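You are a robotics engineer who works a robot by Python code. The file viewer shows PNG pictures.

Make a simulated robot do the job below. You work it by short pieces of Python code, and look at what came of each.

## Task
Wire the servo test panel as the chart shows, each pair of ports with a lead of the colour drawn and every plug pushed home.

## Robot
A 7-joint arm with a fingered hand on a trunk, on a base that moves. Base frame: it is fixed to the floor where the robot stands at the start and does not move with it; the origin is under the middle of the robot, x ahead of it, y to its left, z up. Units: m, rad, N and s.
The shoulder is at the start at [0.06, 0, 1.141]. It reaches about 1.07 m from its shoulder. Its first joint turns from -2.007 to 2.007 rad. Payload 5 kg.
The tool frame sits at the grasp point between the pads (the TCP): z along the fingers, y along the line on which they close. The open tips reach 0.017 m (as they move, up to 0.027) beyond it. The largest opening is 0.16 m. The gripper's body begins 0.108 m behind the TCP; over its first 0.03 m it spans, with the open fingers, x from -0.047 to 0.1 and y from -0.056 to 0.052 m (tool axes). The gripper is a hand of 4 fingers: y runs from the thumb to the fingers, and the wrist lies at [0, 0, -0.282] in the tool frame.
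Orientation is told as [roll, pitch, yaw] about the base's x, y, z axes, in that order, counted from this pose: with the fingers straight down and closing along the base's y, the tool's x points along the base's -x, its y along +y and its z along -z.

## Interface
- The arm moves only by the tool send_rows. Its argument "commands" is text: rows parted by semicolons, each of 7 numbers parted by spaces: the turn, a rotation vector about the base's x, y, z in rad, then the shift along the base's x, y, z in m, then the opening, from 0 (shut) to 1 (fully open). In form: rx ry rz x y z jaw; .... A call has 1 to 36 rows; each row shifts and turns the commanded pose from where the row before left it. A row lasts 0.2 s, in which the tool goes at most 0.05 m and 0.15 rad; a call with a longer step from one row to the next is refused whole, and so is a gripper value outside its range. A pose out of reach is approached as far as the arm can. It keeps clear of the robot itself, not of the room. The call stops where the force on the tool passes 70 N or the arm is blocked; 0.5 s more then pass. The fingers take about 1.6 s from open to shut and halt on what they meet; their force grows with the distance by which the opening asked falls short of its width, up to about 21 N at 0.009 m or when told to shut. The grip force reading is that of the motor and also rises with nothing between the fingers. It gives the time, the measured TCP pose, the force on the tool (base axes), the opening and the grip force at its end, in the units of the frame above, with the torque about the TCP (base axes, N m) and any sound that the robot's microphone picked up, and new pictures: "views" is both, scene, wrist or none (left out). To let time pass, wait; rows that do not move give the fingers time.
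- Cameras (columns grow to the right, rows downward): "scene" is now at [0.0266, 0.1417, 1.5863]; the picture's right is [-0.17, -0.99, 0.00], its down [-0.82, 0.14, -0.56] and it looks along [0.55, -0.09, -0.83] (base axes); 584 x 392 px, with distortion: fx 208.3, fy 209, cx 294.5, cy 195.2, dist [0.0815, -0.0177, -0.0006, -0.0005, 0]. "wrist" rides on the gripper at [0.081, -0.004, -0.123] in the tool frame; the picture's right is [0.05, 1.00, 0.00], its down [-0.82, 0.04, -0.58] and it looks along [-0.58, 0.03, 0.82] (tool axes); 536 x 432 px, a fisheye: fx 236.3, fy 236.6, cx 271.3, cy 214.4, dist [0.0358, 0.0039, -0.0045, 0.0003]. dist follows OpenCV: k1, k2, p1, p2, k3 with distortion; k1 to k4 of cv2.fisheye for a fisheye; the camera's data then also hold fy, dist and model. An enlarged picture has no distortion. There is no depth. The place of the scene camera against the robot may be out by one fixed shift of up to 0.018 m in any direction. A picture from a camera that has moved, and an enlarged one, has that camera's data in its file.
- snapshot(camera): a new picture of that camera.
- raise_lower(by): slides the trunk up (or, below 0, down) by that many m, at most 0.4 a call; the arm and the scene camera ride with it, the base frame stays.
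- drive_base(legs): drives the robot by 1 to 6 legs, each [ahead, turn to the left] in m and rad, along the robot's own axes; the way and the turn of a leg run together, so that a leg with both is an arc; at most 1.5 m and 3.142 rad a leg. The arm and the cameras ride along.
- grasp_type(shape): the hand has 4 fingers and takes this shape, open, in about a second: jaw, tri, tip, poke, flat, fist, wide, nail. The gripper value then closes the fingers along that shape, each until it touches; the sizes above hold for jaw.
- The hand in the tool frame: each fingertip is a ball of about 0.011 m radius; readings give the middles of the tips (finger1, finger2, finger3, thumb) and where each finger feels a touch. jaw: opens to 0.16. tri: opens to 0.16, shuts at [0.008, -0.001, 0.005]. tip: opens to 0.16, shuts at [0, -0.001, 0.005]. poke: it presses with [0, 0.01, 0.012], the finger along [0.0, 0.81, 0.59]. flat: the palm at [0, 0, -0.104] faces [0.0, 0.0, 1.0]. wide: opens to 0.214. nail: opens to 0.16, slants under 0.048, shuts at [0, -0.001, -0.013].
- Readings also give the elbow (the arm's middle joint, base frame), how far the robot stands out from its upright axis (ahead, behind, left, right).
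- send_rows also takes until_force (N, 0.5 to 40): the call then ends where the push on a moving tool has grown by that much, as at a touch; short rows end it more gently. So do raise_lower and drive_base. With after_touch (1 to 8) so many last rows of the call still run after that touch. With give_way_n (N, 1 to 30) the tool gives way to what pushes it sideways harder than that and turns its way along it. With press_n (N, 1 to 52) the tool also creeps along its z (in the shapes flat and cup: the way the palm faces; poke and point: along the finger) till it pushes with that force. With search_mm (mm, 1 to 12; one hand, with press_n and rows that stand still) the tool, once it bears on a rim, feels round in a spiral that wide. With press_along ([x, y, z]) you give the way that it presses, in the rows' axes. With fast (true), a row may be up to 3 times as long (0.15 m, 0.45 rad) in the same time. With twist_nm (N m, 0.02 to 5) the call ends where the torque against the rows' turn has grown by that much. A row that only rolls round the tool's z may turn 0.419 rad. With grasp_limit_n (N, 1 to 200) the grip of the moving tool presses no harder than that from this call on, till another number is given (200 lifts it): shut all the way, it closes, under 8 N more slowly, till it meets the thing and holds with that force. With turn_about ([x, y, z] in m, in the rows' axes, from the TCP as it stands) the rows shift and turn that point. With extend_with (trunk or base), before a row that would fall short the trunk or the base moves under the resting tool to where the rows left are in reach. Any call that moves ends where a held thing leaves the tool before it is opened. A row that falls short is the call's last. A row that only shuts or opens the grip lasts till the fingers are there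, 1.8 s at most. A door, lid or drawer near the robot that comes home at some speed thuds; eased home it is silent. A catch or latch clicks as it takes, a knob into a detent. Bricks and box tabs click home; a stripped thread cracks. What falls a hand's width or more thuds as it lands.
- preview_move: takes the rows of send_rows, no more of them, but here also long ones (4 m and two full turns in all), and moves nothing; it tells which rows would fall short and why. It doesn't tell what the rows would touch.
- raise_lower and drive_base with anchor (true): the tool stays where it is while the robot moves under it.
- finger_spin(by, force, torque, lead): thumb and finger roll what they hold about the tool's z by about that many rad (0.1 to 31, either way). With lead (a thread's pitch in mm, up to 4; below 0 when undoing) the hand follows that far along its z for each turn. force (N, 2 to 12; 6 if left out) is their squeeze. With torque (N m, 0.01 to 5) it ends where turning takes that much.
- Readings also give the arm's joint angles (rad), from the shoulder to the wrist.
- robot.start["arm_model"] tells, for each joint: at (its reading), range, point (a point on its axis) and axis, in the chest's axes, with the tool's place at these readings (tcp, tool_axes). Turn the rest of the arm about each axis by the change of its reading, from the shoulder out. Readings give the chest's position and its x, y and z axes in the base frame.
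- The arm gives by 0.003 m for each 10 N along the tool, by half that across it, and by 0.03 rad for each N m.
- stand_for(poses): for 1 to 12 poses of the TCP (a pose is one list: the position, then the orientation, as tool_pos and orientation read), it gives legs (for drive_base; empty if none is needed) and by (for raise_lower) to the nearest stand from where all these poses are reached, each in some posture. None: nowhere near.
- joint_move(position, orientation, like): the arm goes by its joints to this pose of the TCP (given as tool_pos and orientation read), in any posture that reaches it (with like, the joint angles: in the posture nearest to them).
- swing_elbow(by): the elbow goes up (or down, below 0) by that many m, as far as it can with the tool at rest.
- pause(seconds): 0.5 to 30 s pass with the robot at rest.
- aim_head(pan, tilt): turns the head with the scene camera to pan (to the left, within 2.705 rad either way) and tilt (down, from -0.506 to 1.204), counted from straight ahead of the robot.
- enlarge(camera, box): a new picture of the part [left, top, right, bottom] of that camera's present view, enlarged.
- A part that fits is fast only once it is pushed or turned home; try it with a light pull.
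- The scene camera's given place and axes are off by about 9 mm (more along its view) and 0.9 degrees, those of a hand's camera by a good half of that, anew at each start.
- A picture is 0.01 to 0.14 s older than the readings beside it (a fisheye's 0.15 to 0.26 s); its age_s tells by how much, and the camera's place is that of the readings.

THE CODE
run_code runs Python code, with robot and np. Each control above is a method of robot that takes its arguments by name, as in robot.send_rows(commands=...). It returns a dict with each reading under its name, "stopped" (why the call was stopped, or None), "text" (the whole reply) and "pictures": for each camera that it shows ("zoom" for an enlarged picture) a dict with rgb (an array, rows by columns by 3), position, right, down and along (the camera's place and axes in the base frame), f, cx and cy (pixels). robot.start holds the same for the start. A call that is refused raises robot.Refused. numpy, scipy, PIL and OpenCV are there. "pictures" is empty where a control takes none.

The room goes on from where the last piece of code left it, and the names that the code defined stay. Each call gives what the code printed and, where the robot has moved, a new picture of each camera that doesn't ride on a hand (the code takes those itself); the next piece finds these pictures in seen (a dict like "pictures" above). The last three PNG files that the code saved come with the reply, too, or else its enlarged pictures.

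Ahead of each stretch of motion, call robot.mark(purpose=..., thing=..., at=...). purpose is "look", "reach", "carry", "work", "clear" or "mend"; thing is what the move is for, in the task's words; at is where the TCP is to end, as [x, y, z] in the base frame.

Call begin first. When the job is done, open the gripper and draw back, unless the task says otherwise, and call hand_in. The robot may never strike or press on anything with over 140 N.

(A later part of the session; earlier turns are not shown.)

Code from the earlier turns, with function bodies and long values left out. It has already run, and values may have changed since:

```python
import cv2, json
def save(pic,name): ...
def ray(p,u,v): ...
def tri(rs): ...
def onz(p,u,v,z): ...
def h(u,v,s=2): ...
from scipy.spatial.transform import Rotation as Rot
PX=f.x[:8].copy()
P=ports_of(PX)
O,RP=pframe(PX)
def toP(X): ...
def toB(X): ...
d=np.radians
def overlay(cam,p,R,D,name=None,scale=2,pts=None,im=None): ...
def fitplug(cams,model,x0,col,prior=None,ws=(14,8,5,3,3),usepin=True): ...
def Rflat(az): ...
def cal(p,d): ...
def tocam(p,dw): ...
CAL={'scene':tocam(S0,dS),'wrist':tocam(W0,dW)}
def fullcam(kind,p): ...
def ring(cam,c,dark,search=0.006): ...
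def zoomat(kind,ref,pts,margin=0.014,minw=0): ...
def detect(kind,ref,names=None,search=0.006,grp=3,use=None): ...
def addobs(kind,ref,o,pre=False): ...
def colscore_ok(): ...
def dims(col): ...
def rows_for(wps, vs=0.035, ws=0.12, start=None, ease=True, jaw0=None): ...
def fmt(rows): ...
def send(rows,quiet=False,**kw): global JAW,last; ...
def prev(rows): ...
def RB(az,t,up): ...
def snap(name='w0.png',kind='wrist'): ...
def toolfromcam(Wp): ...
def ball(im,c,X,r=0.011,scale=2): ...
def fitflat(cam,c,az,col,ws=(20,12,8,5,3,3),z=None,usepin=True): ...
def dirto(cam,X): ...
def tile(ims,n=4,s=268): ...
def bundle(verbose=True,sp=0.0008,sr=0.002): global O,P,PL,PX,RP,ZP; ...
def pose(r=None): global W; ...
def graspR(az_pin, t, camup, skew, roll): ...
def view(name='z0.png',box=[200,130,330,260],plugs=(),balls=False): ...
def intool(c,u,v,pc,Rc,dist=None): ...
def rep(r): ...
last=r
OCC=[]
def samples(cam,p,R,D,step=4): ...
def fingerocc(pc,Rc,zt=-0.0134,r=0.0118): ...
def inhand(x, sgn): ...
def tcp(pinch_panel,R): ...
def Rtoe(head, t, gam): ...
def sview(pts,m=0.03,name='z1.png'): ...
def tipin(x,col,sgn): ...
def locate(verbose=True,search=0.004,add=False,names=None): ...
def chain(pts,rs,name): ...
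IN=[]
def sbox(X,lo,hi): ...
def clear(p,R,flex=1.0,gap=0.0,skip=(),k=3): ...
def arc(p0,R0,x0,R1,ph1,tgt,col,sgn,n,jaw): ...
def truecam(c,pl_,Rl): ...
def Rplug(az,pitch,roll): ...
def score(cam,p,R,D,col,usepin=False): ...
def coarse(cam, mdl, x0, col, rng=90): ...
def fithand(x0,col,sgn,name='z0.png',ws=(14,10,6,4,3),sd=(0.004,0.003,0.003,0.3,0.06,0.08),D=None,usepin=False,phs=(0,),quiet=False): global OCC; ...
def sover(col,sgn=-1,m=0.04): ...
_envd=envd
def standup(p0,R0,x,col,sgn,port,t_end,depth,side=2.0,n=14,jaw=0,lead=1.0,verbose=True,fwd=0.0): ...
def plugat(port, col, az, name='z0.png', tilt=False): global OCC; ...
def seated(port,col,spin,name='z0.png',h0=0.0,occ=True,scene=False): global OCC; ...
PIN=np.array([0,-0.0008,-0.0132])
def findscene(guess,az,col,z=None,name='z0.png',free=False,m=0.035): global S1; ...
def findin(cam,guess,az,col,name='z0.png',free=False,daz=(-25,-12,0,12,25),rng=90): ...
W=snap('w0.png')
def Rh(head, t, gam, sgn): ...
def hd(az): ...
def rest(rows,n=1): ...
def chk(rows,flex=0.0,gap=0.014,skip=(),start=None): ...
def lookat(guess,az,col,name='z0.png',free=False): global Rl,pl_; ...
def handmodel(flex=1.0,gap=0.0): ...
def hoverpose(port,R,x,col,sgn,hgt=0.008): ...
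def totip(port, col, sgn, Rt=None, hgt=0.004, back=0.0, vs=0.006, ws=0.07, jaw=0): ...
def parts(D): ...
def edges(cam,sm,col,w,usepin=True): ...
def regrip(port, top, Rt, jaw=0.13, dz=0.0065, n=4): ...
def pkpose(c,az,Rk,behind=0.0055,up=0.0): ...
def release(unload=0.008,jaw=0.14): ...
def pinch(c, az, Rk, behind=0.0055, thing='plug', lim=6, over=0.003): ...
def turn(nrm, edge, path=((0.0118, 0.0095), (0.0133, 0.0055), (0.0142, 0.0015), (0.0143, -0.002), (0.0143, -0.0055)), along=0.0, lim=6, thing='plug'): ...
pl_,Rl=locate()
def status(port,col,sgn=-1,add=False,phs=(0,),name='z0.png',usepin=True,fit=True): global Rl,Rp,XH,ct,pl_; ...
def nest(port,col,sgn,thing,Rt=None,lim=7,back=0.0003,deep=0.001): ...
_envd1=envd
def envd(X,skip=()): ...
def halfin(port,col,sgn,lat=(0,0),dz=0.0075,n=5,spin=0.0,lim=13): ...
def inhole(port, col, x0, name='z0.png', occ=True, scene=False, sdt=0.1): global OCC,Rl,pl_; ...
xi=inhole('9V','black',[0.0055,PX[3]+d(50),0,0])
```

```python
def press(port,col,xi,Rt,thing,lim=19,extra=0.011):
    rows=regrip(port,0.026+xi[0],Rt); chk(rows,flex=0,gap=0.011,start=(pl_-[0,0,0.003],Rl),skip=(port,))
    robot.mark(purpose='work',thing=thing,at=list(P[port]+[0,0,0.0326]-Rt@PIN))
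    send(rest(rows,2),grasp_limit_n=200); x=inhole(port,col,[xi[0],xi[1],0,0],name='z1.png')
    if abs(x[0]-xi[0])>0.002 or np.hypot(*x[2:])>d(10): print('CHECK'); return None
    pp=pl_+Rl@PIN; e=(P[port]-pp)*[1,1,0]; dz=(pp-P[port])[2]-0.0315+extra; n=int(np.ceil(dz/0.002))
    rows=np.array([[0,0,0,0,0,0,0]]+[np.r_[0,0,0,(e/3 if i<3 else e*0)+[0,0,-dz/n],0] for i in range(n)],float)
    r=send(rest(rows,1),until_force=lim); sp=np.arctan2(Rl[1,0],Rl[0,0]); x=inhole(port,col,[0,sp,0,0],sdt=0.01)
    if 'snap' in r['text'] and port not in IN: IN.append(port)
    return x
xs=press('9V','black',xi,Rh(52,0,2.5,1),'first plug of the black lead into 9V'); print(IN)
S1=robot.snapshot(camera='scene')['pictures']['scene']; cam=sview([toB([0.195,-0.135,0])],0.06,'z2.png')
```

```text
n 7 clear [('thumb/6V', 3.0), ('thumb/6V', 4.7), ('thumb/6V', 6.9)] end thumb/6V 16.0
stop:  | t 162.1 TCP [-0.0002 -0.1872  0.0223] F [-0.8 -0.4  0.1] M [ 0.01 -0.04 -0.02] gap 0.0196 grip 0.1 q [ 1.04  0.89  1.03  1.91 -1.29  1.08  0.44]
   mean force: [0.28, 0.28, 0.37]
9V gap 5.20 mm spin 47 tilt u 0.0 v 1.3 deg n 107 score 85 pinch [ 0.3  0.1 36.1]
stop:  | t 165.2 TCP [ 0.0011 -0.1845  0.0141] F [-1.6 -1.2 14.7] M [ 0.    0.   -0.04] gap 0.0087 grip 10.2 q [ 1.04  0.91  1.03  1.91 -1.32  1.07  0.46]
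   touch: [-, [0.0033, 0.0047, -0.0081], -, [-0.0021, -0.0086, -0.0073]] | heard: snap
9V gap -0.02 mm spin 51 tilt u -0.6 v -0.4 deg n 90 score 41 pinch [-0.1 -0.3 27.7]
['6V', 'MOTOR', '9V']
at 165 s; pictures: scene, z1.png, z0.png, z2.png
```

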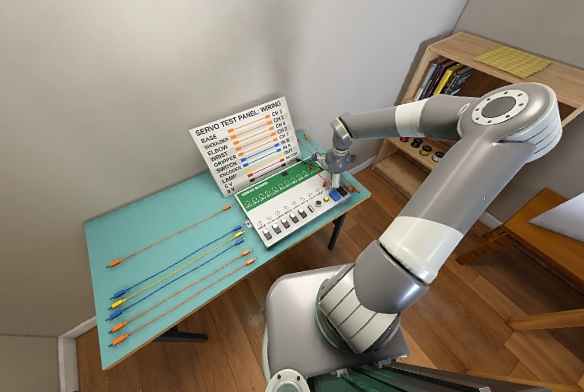

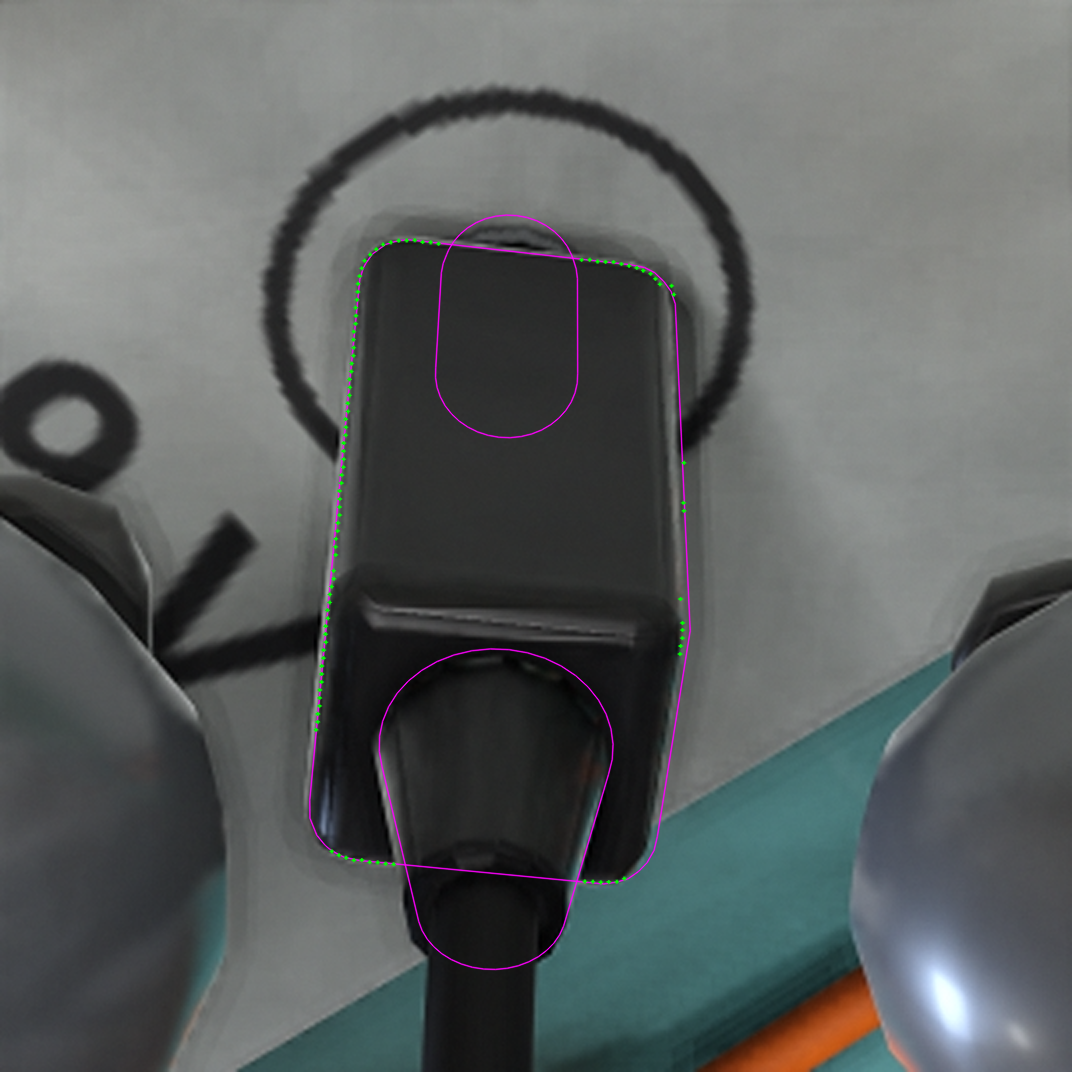

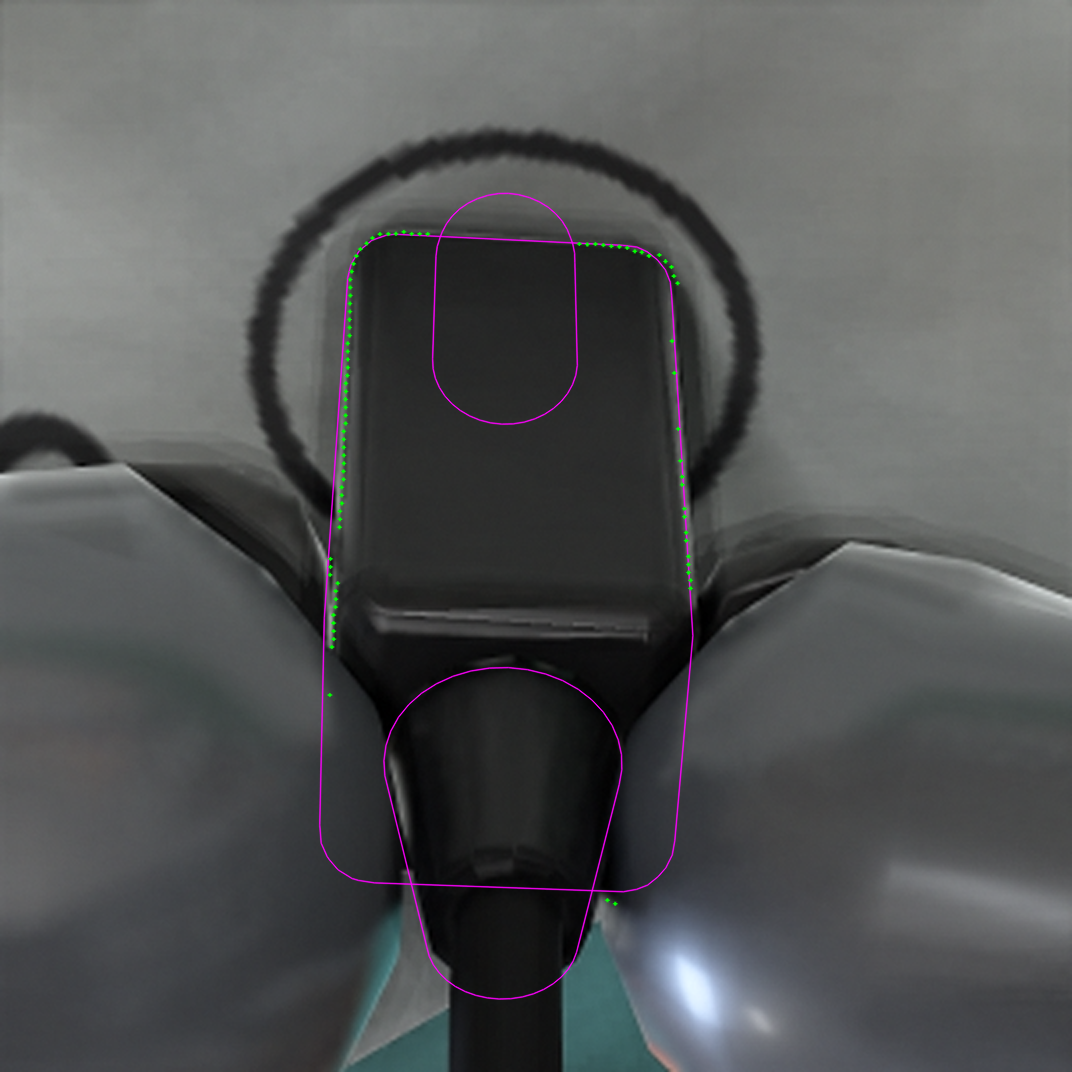

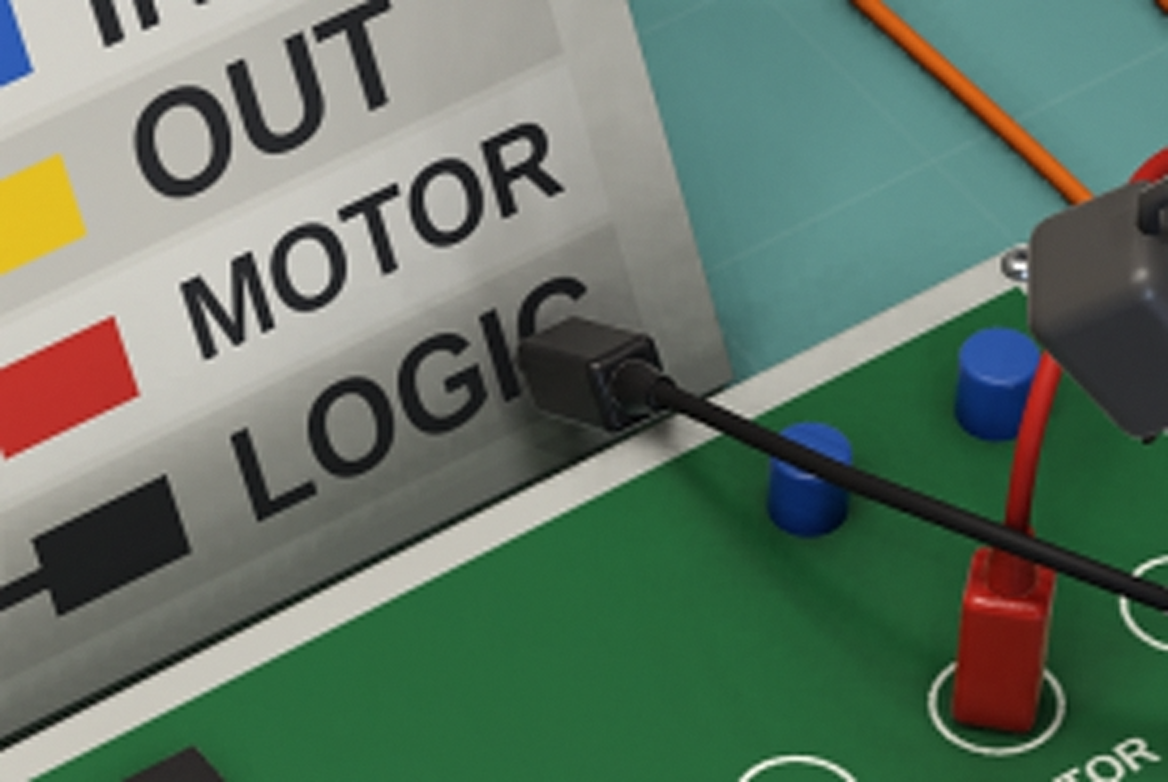

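```python
camS=cam; q_tail=h(668,393); q_rear=h(627,380); q_c=h(585,370)
for w in(-0.01,0,0.01): print(w,toP(onz(camS,*q_c,O[2]+w)).round(4),toP(onz(camS,*q_tail,O[2]+w+0.012)).round(4))
Rk=Rh(20,-15,5,1); t=tcp([0.19,-0.139,0.045],Rk); print(clear(t,Rk,flex=0,gap=0.011,k=4))
p0,R0=pose(); r0=release(); ps=p0+[0,0,0.011]
wps=[(ps+[0,0,0.045],None,0.14),(toB([0.09,-0.17,0.105]),Rh(35,-8,4,1),0.14),(t+RP@np.array([-0.02,-0.003,0.03]),Rk,0.14),(t,Rk,0.14)]
rows=rest(rows_for(wps,start=(ps,R0),jaw0=0.14,vs=0.03),2); chk(rows,start=(ps,R0),skip=('9V',)); snap()
```

```text
-0.01 [ 0.2078 -0.1436 -0.01  ] [ 0.1875 -0.1442  0.002 ]
0 [ 0.1998 -0.1379  0.    ] [ 0.1797 -0.1384  0.012 ]
0.01 [ 0.1918 -0.1322  0.01  ] [ 0.1718 -0.1326  0.022 ]
[('nail/panel', np.float64(29.7)), ('nail/parts', np.float64(32.5)), ('thumb/panel', np.float64(32.6)), ('thumb/parts', np.float64(32.9))]
n 14 clear [('nail/6V', 23.1), ('nail/panel', 29.5), ('nail/6V', 35.1)] end nail/panel 29.5
at 165 s; pictures: w0.png
```

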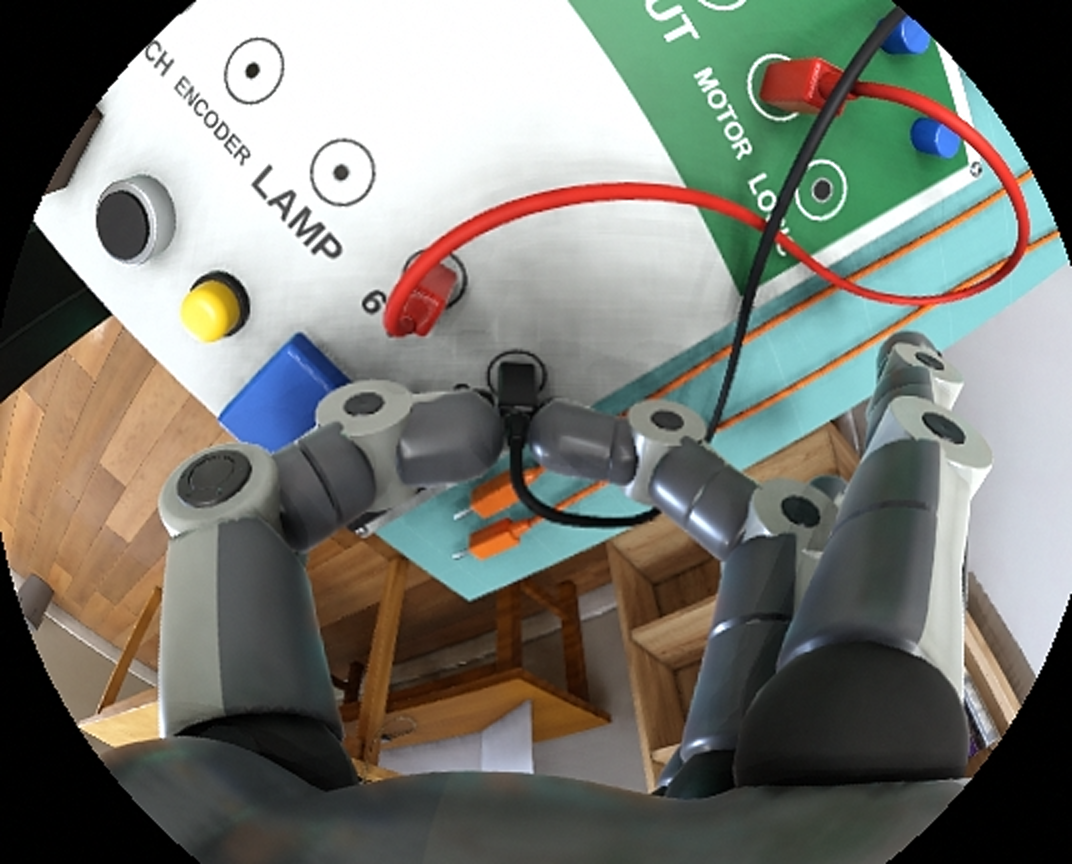

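```python
robot.mark(purpose='clear',thing='black plug in 9V',at=list(ps)); send(r0,quiet=True)
robot.mark(purpose='reach',thing='second plug of the black lead',at=list(t)); send(rows); print(last['elbow'])
pl_,Rl=locate(); g=toB([0.2,-0.138,0.0]); camW=truecam(cal(zoomat('wrist',W,[g],0.04),CAL['wrist']),pl_,Rl); save(cv2.resize(camW['rgb'],None,fx=2,fy=2,interpolation=cv2.INTER_CUBIC),'z0.png'); snap()
```

```text
stop:  | t 169.6 TCP [ 0.1964 -0.1394  0.031 ] F [0.2 0.  0. ] M [ 0.01 -0.01 -0.01] gap 0.0228 grip 0.0 q [ 0.73  1.03  1.01  1.59 -1.24  0.95  1.09]
   mean force: [0.02, -0.18, -0.27]
[0.4296, -0.3851, 1.3234]
rings 10 shift [ 0.8 -1.3  0.5] rot [ 0.1  1.1 -1.3] rms 0.34
at 170 s; pictures: scene, z0.png, w0.png
```

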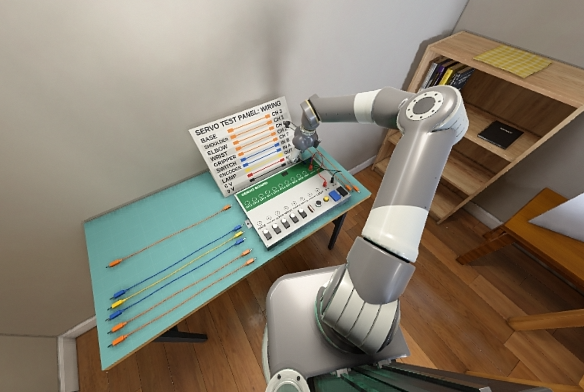

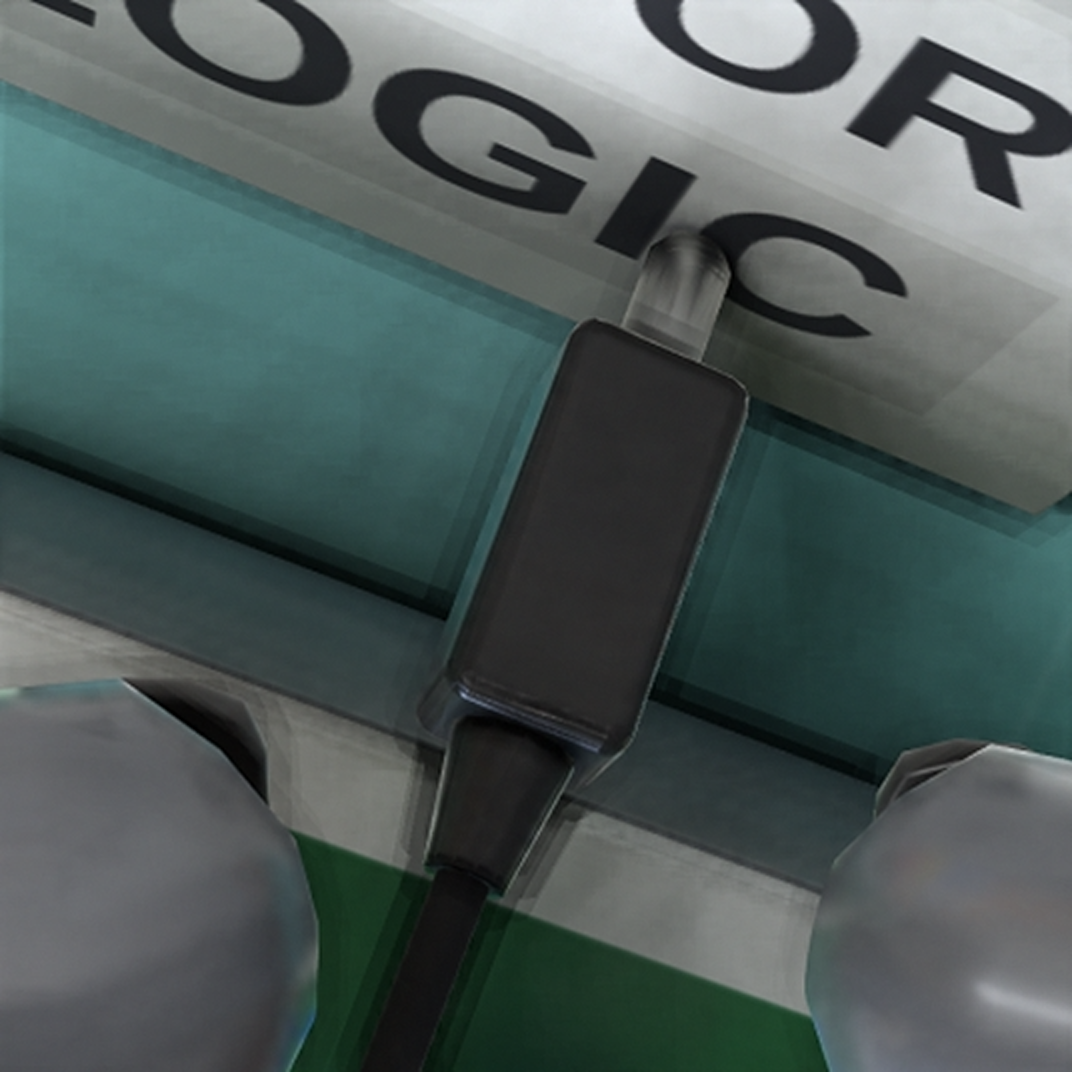

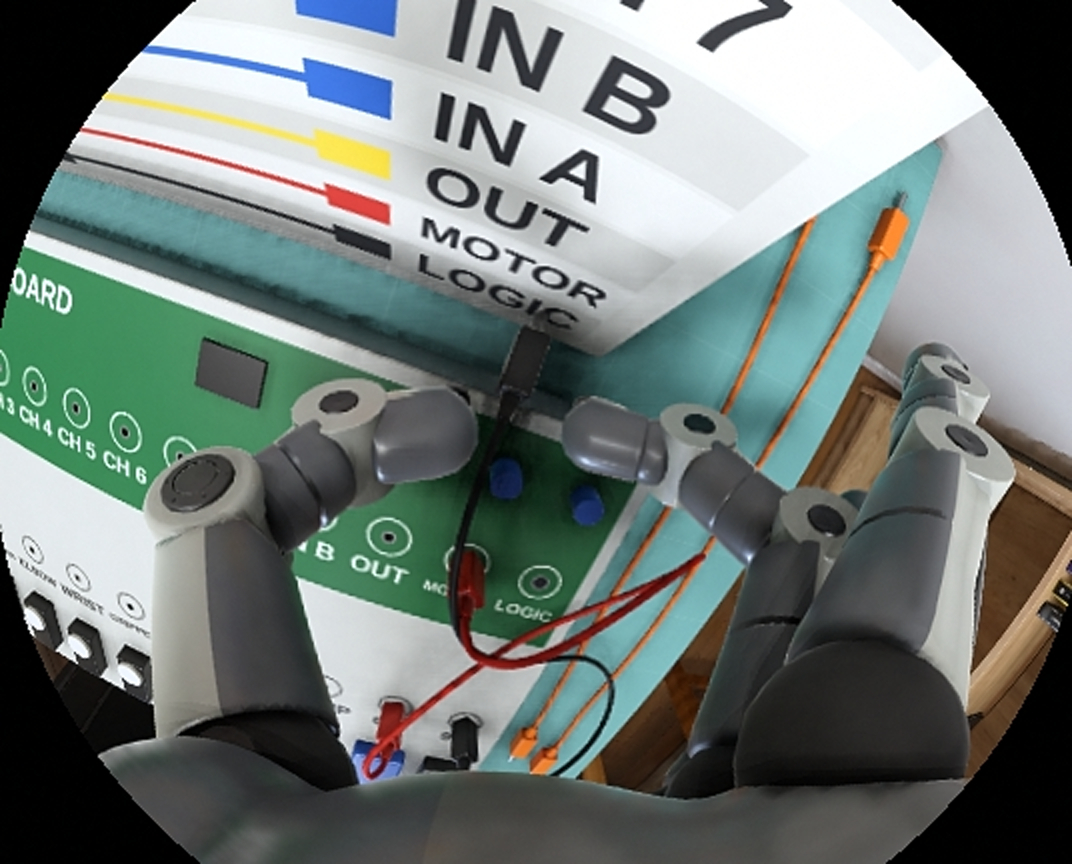

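```python
Xt,e=tri([ray(camW,*h(465,878)),ray(camS,*q_tail)]); Xr,e2=tri([ray(camW,*h(515,738)),ray(camS,*q_rear)]); print(toP(Xt),e,toP(Xr),e2)
o_,d_=ray(camW,*h(686,245)); ts=np.linspace(0.1,0.25,1500); X=o_+ts[:,None]*d_; i=np.argmin(np.abs(np.linalg.norm(X-Xt,axis=1)-0.0438)+(X[:,2]>Xt[2])*1); ax=(X[i]-Xt)/np.linalg.norm(X[i]-Xt); print(toP(X[i]),ax@RP)
def fitfree(cams,c,az,pitch,roll,col,sd=(0.003,0.003,0.003,0.2,0.2,0.4),usepin=False):
    mdl=lambda x:(x[:3],Rplug(*x[3:]),dims(col)); x0=np.r_[c,az,pitch,roll]
    x,E,f=fitplug(cams,mdl,x0,col,prior=lambda x:(x-x0)/np.array(sd),ws=(12,8,5,3,3),usepin=usepin)
    for k,(c_,e_) in enumerate(zip(cams,E)): overlay(c_,*mdl(x),name='z%d.png'%k,pts=[q for _,q in e_])
    print(col,'at',(toP(x[:3])*1000).round(1),'heading %.1f pitch %.1f roll %.1f'%tuple(np.degrees(x[3:]-[PX[3],0,0])),[len(e_) for e_ in E]); return x
xb=fitfree([camW,camS],Xt+ax*0.0222,np.arctan2(ax[1],ax[0]),np.arcsin(-ax[2]),d(10),'black',usepin=True)
```

```text
[ 0.18247512 -0.1398563   0.00852188] [0.0005177285410801104, 0.0005177285410800417] [ 0.1909274  -0.1393328   0.00466415] [0.00016839288638645375, 0.00016839288638641168]
[ 0.22009002 -0.14024181 -0.01392959] [ 0.85864041 -0.00880019 -0.51250288]
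black at [ 201.  -140.2   -3.5] heading -2.7 pitch 32.7 roll -4.1 [102, 33]
at 170 s; pictures: z0.png, z1.png
```

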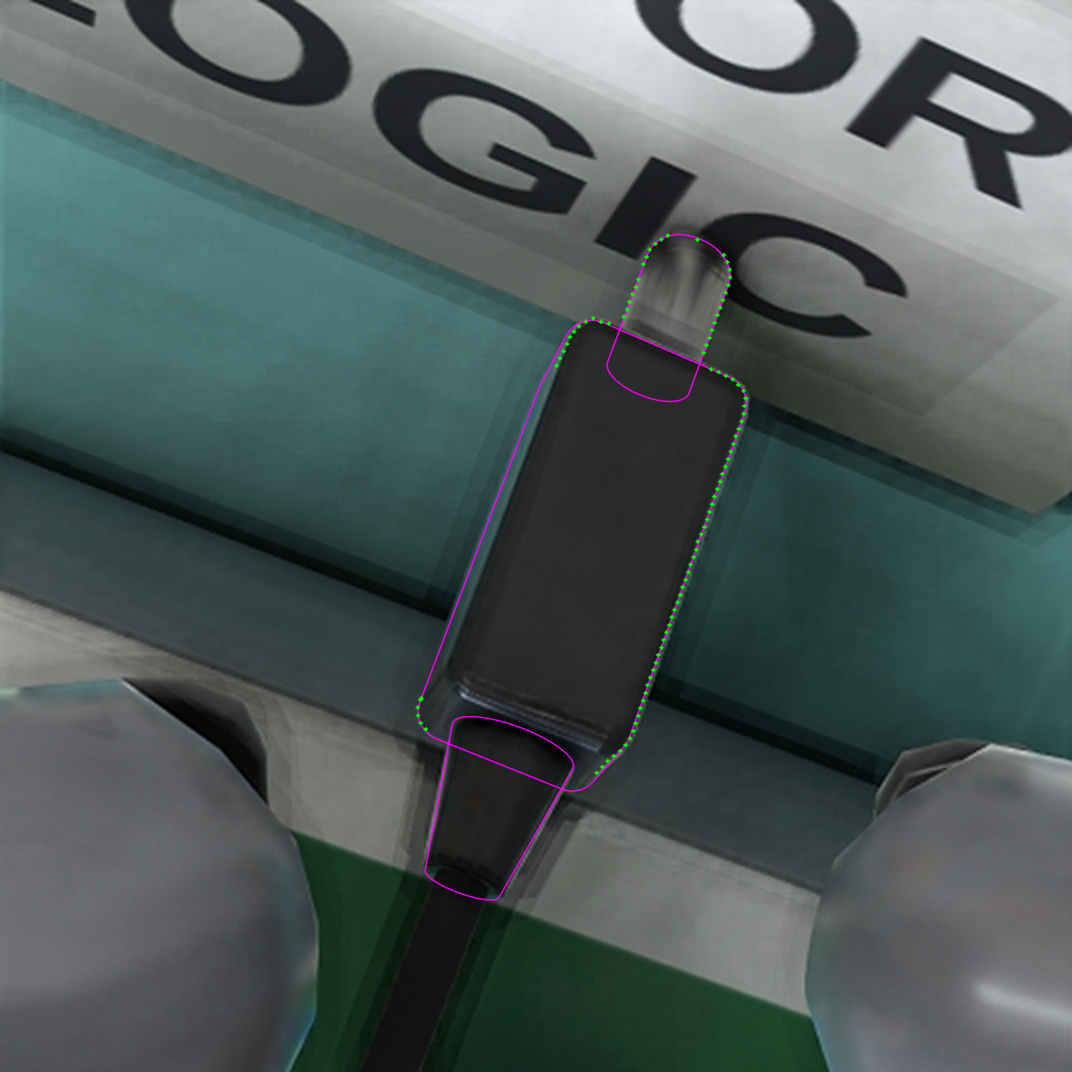

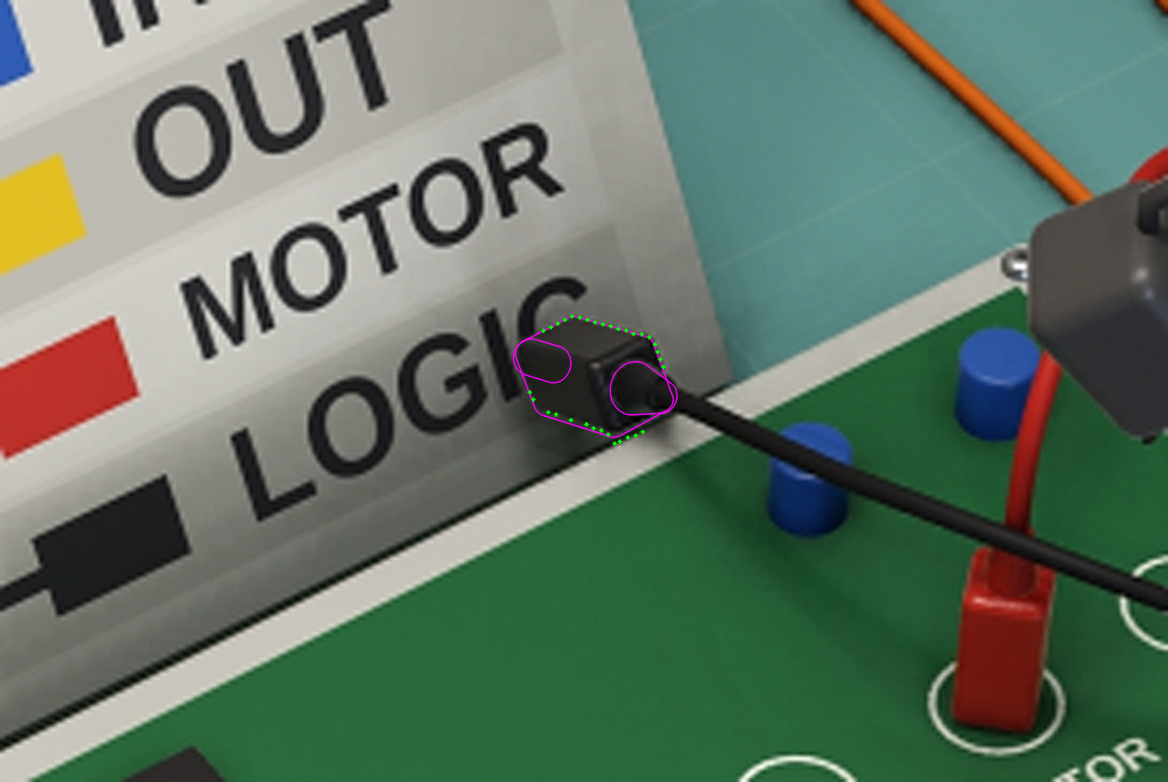

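```python
ZT=O[2]-0.036
print('chart corner',toP(onz(camW,*h(1035,513),ZT)).round(4),'foot',toP(onz(camW,*h(10,85),ZT)).round(4),'panel back edge',toP(onz(camW,*h(20,597),O[2])).round(4),toP(onz(camW,*h(800,886),O[2])).round(4),'bottom',toP(onz(camW,*h(20,457),ZT)).round(4))
fw=truecam(cal(W,CAL['wrist']),pl_,Rl); fw2=cal(fullcam('wrist',W),CAL['wrist']); fw2=truecam(fw2,pl_,Rl)
o_,d_=ray(fw2,*h(985,108)); n_=RP[:,1]; c0=onz(camW,*h(1035,513),ZT); X=o_+d_*((c0-o_)@n_)/(d_@n_); print('edge point',toP(X).round(4))
_hm1=handmodel
def handmodel(flex=1.0,gap=0.0):
    nm,X,rr=_hm1(flex,gap); g=gap*500; ex=[];en=[]
    for c,R_,hw,n_ in(((-42.8-g,-23.4),11,12.6,'thumb'),((37+g,-20.7),9.5,10,'finger'),((-67-g*.5,-58),13,14,'thumb')):
        for a in np.linspace(0,2*np.pi,12,endpoint=False):
            for sx in(-1,1): ex.append((sx*hw,c[0]+R_*np.cos(a),c[1]+R_*np.sin(a))); en.append(n_)
    return nm+en,np.r_[X,np.array(ex)/1000],np.r_[rr,[0.001]*len(ex)]
Rb=Rplug(*xb[3:]); res=[]
for beh in(0.0,0.002,0.004):
  for off in(0.002,0.0035):
    for t_ in(-8,-12,-16,-20):
      for head in(-12,-7,-2):
        for gam in(-6,-2,2):
            R=Rh(head,t_,gam,1); p=xb[:3]+Rb@np.array([-beh,0,off])-R@PIN
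            c=min(clear(p,R,flex=0,gap=0.009,k=1)+clear(p,R,flex=0.7,gap=0,k=1),key=lambda t:t[1]); res.append((c[1],c[0],beh,off,t_,head,gam))
res.sort(reverse=True)
for b in(0,0.002,0.004):
    for o_ in(0.002,0.0035): print([r for r in res if r[2]==b and r[3]==o_][:3])
```

```text
chart corner [ 0.2103 -0.175  -0.036 ] foot [ 0.2106 -0.0961 -0.036 ] panel back edge [ 0.187  -0.1094  0.    ] [ 0.1871 -0.1607  0.    ] bottom [ 0.1866 -0.1047 -0.036 ]
edge point [ 0.2946 -0.175   0.1122]
[(np.float64(3.1), 'thumb/panel', 0.0, 0.002, -8, -2, 2), (np.float64(3.0), 'finger/panel', 0.0, 0.002, -8, -2, -2), (np.float64(2.9), 'thumb/panel', 0.0, 0.002, -12, -2, 2)]
[(np.float64(4.0), 'thumb/panel', 0.0, 0.0035, -8, -2, 2), (np.float64(3.8), 'finger/panel', 0.0, 0.0035, -8, -2, -2), (np.float64(3.7), 'thumb/panel', 0.0, 0.0035, -12, -2, 2)]
[(np.float64(1.6), 'thumb/panel', 0.002, 0.002, -8, -2, 2), (np.float64(1.3), 'finger/panel', 0.002, 0.002, -8, -2, -2), (np.float64(1.3), 'finger/panel', 0.002, 0.002, -12, -2, -2)]
[(np.float64(2.7), 'finger/panel', 0.002, 0.0035, -8, -2, 2), (np.float64(2.3), 'thumb/panel', 0.002, 0.0035, -12, -2, 2), (np.float64(2.1), 'finger/panel', 0.002, 0.0035, -8, -2, -2)]
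[(np.float64(0.3), 'finger/panel', 0.004, 0.002, -8, -2, 2), (np.float64(0.2), 'thumb/panel', 0.004, 0.002, -12, -2, 2), (np.float64(-0.3), 'finger/panel', 0.004, 0.002, -8, -2, -2)]
[(np.float64(1.3), 'finger/panel', 0.004, 0.0035, -12, -2, 2), (np.float64(1.2), 'thumb/panel', 0.004, 0.0035, -8, -2, 2), (np.float64(0.9), 'thumb/panel', 0.004, 0.0035, -16, -2, 2)]
at 170 s; pictures: none, as the robot has not moved
```

```python
_envd2=envd
def envd(X,skip=()):
    E=_envd2(X,skip); E['chart']=_envd(X+[0.0036,0,0],IN)['chart']; E['panel']=sbox(X,[-0.103,-0.2095,-0.036],[0.187,0.2103,0]); return E
Rk=Rh(-2.5,-12,1,1); pk=xb[:3]+Rb@np.array([-0.001,0,0.003]); t=pk-Rk@PIN; print(clear(t,Rk,flex=0,gap=0.009,k=4),clear(t,Rk,flex=1,gap=0,k=4))
rows=rest(rows_for([(t+RP@np.array([0,0,0.022]),Rk,0.13),(t+[0,0,0.009],Rk,0.125)],start=(pl_,Rl),vs=0.012),2); chk(rows,gap=0.01,start=(pl_,Rl))
send(rows); pl_,Rl=locate(); print(((pl_+Rl@PIN-pk)@RP*1000).round(1))
camW2=truecam(cal(zoomat('wrist',W,[xb[:3]],0.03),CAL['wrist']),pl_,Rl); xb=fitfree([camW2,camW],xb[:3],*xb[3:],'black',usepin=True)
```

```text
[('finger/panel', np.float64(1.4)), ('thumb/panel', np.float64(2.2)), ('nail/panel', np.float64(9.2)), ('nail/chart', np.float64(10.7))] [('finger/panel', np.float64(1.6)), ('thumb/panel', np.float64(2.0)), ('outer-1/table', np.float64(3.2)), ('outer-1/panel', np.float64(7.6))]
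n 9 clear [('finger/panel', 5.1), ('finger/panel', 7.4), ('nail/panel', 11.1)] end finger/panel 5.1
stop:  | t 171.4 TCP [ 0.2016 -0.1411 -0.0036] F [0.1 0.2 0.2] M [ 0.    0.   -0.01] gap 0.0212 grip 0.0 q [ 0.62  1.06  0.9   1.52 -1.24  0.96  1.5 ]
   mean force: [0.03, 0.25, -0.7]
rings 11 shift [ 1.  -0.9  0.1] rot [-1.1  1.  -1.9] rms 0.3
[-0.2 -1.   9.8]
black at [ 200.8 -140.1   -3.6] heading -2.7 pitch 31.7 roll -1.2 [147, 101]
at 171 s; pictures: scene, z0.png, z1.png
```

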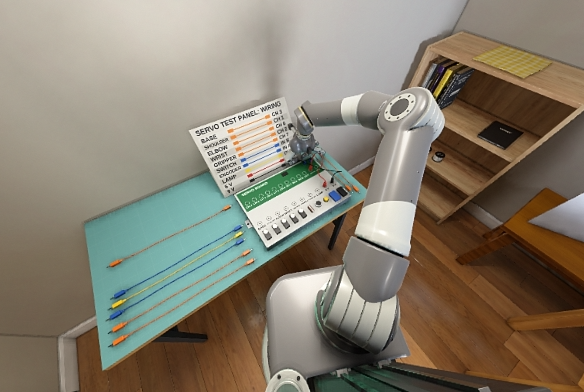

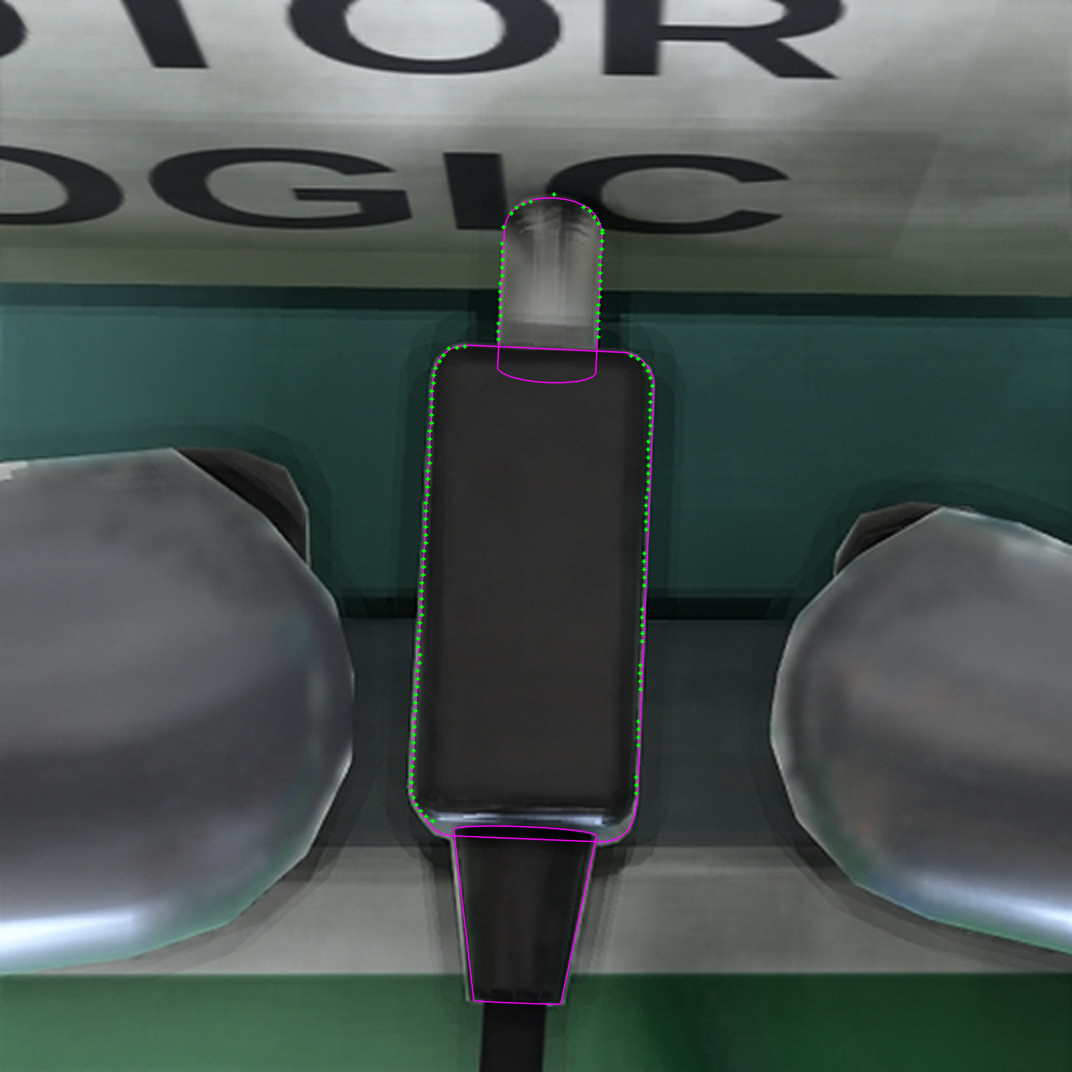

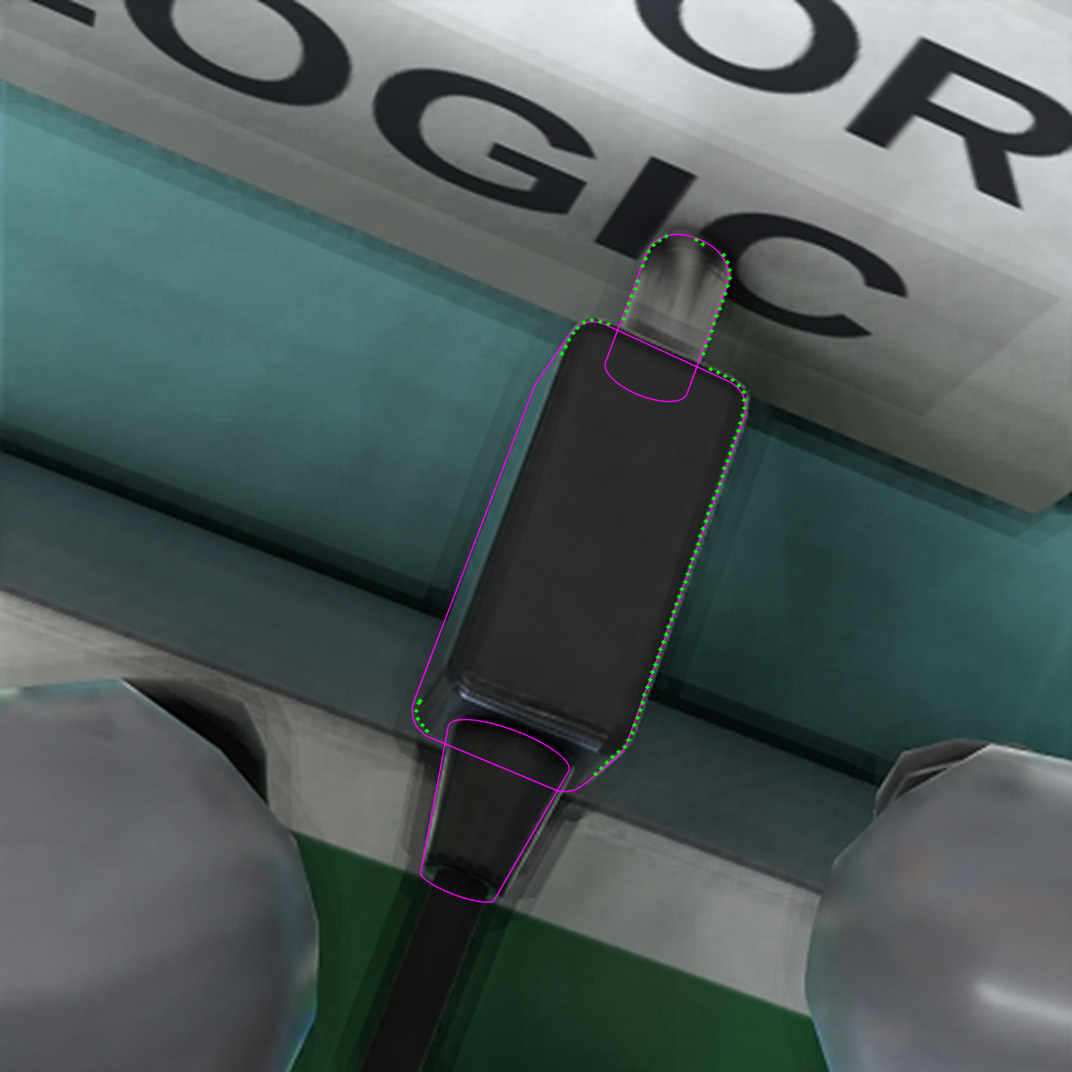

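```python
Rb=Rplug(*xb[3:]); pk=xb[:3]+Rb@np.array([-0.0007,0,0.003]); dv=pk-(pl_+Rl@PIN)
rows=np.array([np.r_[0,0,0,dv*[1,1,0.34],0.125],np.r_[0,0,0,dv*[0,0,0.33],0.125],np.r_[0,0,0,dv*[0,0,0.33],0.125]])
robot.mark(purpose='reach',thing='second plug of the black lead',at=list(pose()[0]+dv))
r=send(rows,until_force=3)
if not r['stopped']: send([[0,0,0,0,0,0,0]]*2,grasp_limit_n=7)
XH=fithand([0.0007,0,0.003,d(44),0,0],'black',1,usepin=True)
```

```text
stop:  | t 172.4 TCP [ 0.2021 -0.1396 -0.0134] F [-0.2  0.1  0.4] M [ 0.01 -0.01  0.02] gap 0.0212 grip 0.1 q [ 0.61  1.07  0.88  1.52 -1.25  0.94  1.51]
stop:  | t 173.9 TCP [ 0.202  -0.1394 -0.0134] F [-0.4 -0.4  0.9] M [-0.01  0.   -0.05] gap 0.0075 grip 7.0 q [ 0.61  1.07  0.89  1.52 -1.25  0.94  1.51]
   mean force: [-0.18, -0.11, 0.08] | touch: [-, [0.0, 0.005, -0.0118], -, [0.0, -0.0065, -0.0141]]
in hand: behind 1.5 side 0.3 off 4.0 mm; pivot 47.1 yaw 1.2 roll 0.6 deg; n=111 score=91
at 174 s; pictures: scene, z0.png
```

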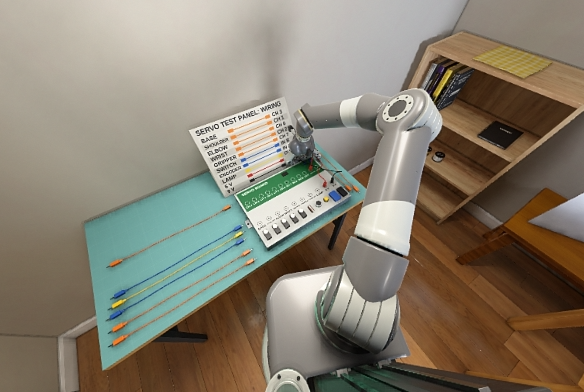

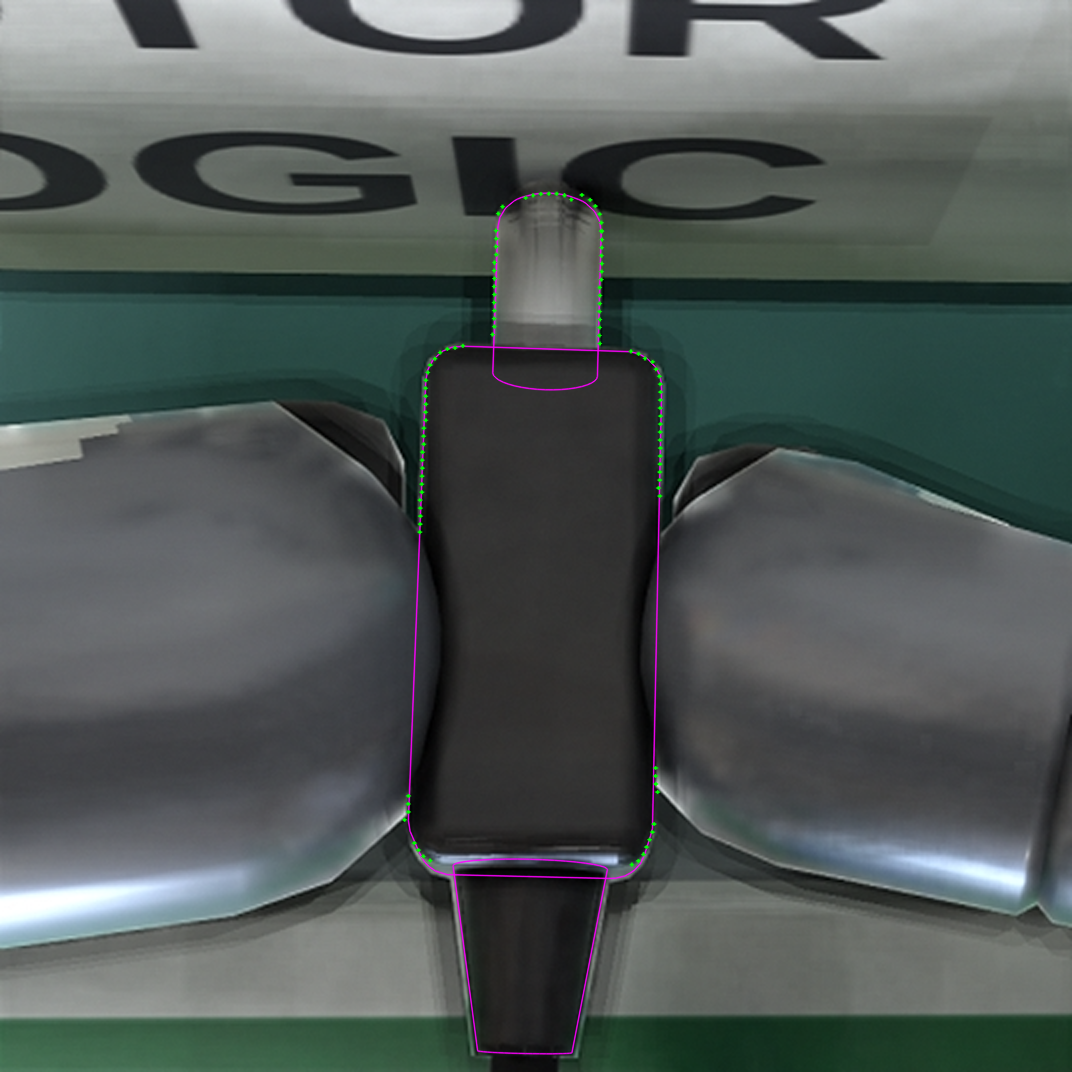

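```python
XH[3]=d(45); XH[2]=0.0033
for head in(50,55,60,65):
    Rv=Rh(head,18,3,1); pv=hoverpose('LOGIC',Rv,XH,'black',1,0.0); print(head,[(a,float(b)) for a,b in clear(pv,Rv,k=3)]); rr_,x1=standup(pv,Rv,XH,'black',1,'LOGIC',t_end=8,depth=0.004,side=1,n=6)
Rv=Rh(58,18,3,1); pv=hoverpose('LOGIC',Rv,XH,'black',1,0.009); pc,Rc=pose()
wps=[(pc+RP@np.array([0,0,0.018]),None,0),(toB([0.185,-0.14,0.07]),Rh(5,-8,2,1),0),(toB([0.14,-0.18,0.14]),Rh(35,5,3,1),0),(toB([0.095,-0.205,0.09]),Rh(55,15,3,1),0),(pv+RP@np.array([-0.004,-0.006,0.025]),Rv,0),(pv,Rv,0)]
rows=rest(rows_for(wps,vs=0.025),2); chk(rows,flex=1,gap=0)
```

```text
50 [('nail/panel', 6.0), ('finger/panel', 9.0), ('thumb/panel', 9.1)]
pivot by 37 [('nail/panel', 6.0), ('nail/panel', 6.0), ('nail/panel', 5.2), ('nail/panel', 3.6)]
55 [('nail/panel', 6.0), ('finger/panel', 9.0), ('thumb/panel', 9.1)]
pivot by 37 [('nail/panel', 6.0), ('nail/panel', 6.0), ('nail/panel', 5.2), ('nail/panel', 3.6)]
60 [('nail/panel', 6.0), ('finger/panel', 9.0), ('thumb/panel', 9.1)]
pivot by 37 [('nail/panel', 6.0), ('nail/panel', 6.0), ('nail/panel', 5.2), ('nail/panel', 3.6)]
65 [('nail/panel', 6.0), ('finger/panel', 9.0), ('thumb/panel', 9.1)]
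pivot by 37 [('nail/panel', 6.0), ('nail/panel', 6.0), ('finger/parts', 4.6), ('finger/parts', 2.4)]
n 19 clear [('finger/panel', 3.5), ('outer+1/panel', 12.1), ('nail/panel', 13.9)] end outer+1/panel 12.1
at 174 s; pictures: none, as the robot has not moved
```

```python
robot.mark(purpose='carry',thing='second plug of the black lead',at=list(pv))
send(rows,grasp_limit_n=7); status('LOGIC','black',1); snap()
S1=robot.snapshot(camera='scene')['pictures']['scene']; sover('black',1,0.06)
```

```text
stop:  | t 178.7 TCP [ 0.1083 -0.1926  0.015 ] F [-0.4 -0.3  0.9] M [0.   0.01 0.  ] gap 0.0074 grip 6.6 q [ 0.55  0.97  0.8   1.56 -1.5   1.34  0.43]
   mean force: [-0.03, -0.21, 0.31] | touch: [-, [0.0004, 0.005, -0.0119], -, [-0.0003, -0.0071, -0.0143]]
in hand: behind 1.2 side 0.1 off 4.1 mm; pivot 41.2 yaw 1.8 roll 0.6 deg; n=117 score=102
rings 6 shift [-0.5 -1.4 -0.5] rot [-1.   0.4 -1. ] rms 0.31
tip centre - hole (mm) [0.58 0.51 7.21] axis [ 0.283  0.423 -0.861] off vertical 30.6 [('outer+1/panel', 11.7), ('nail/panel', 12.8), ('finger/panel', 16.0)]
at 179 s; pictures: scene, z0.png, w0.png, z1.png
```

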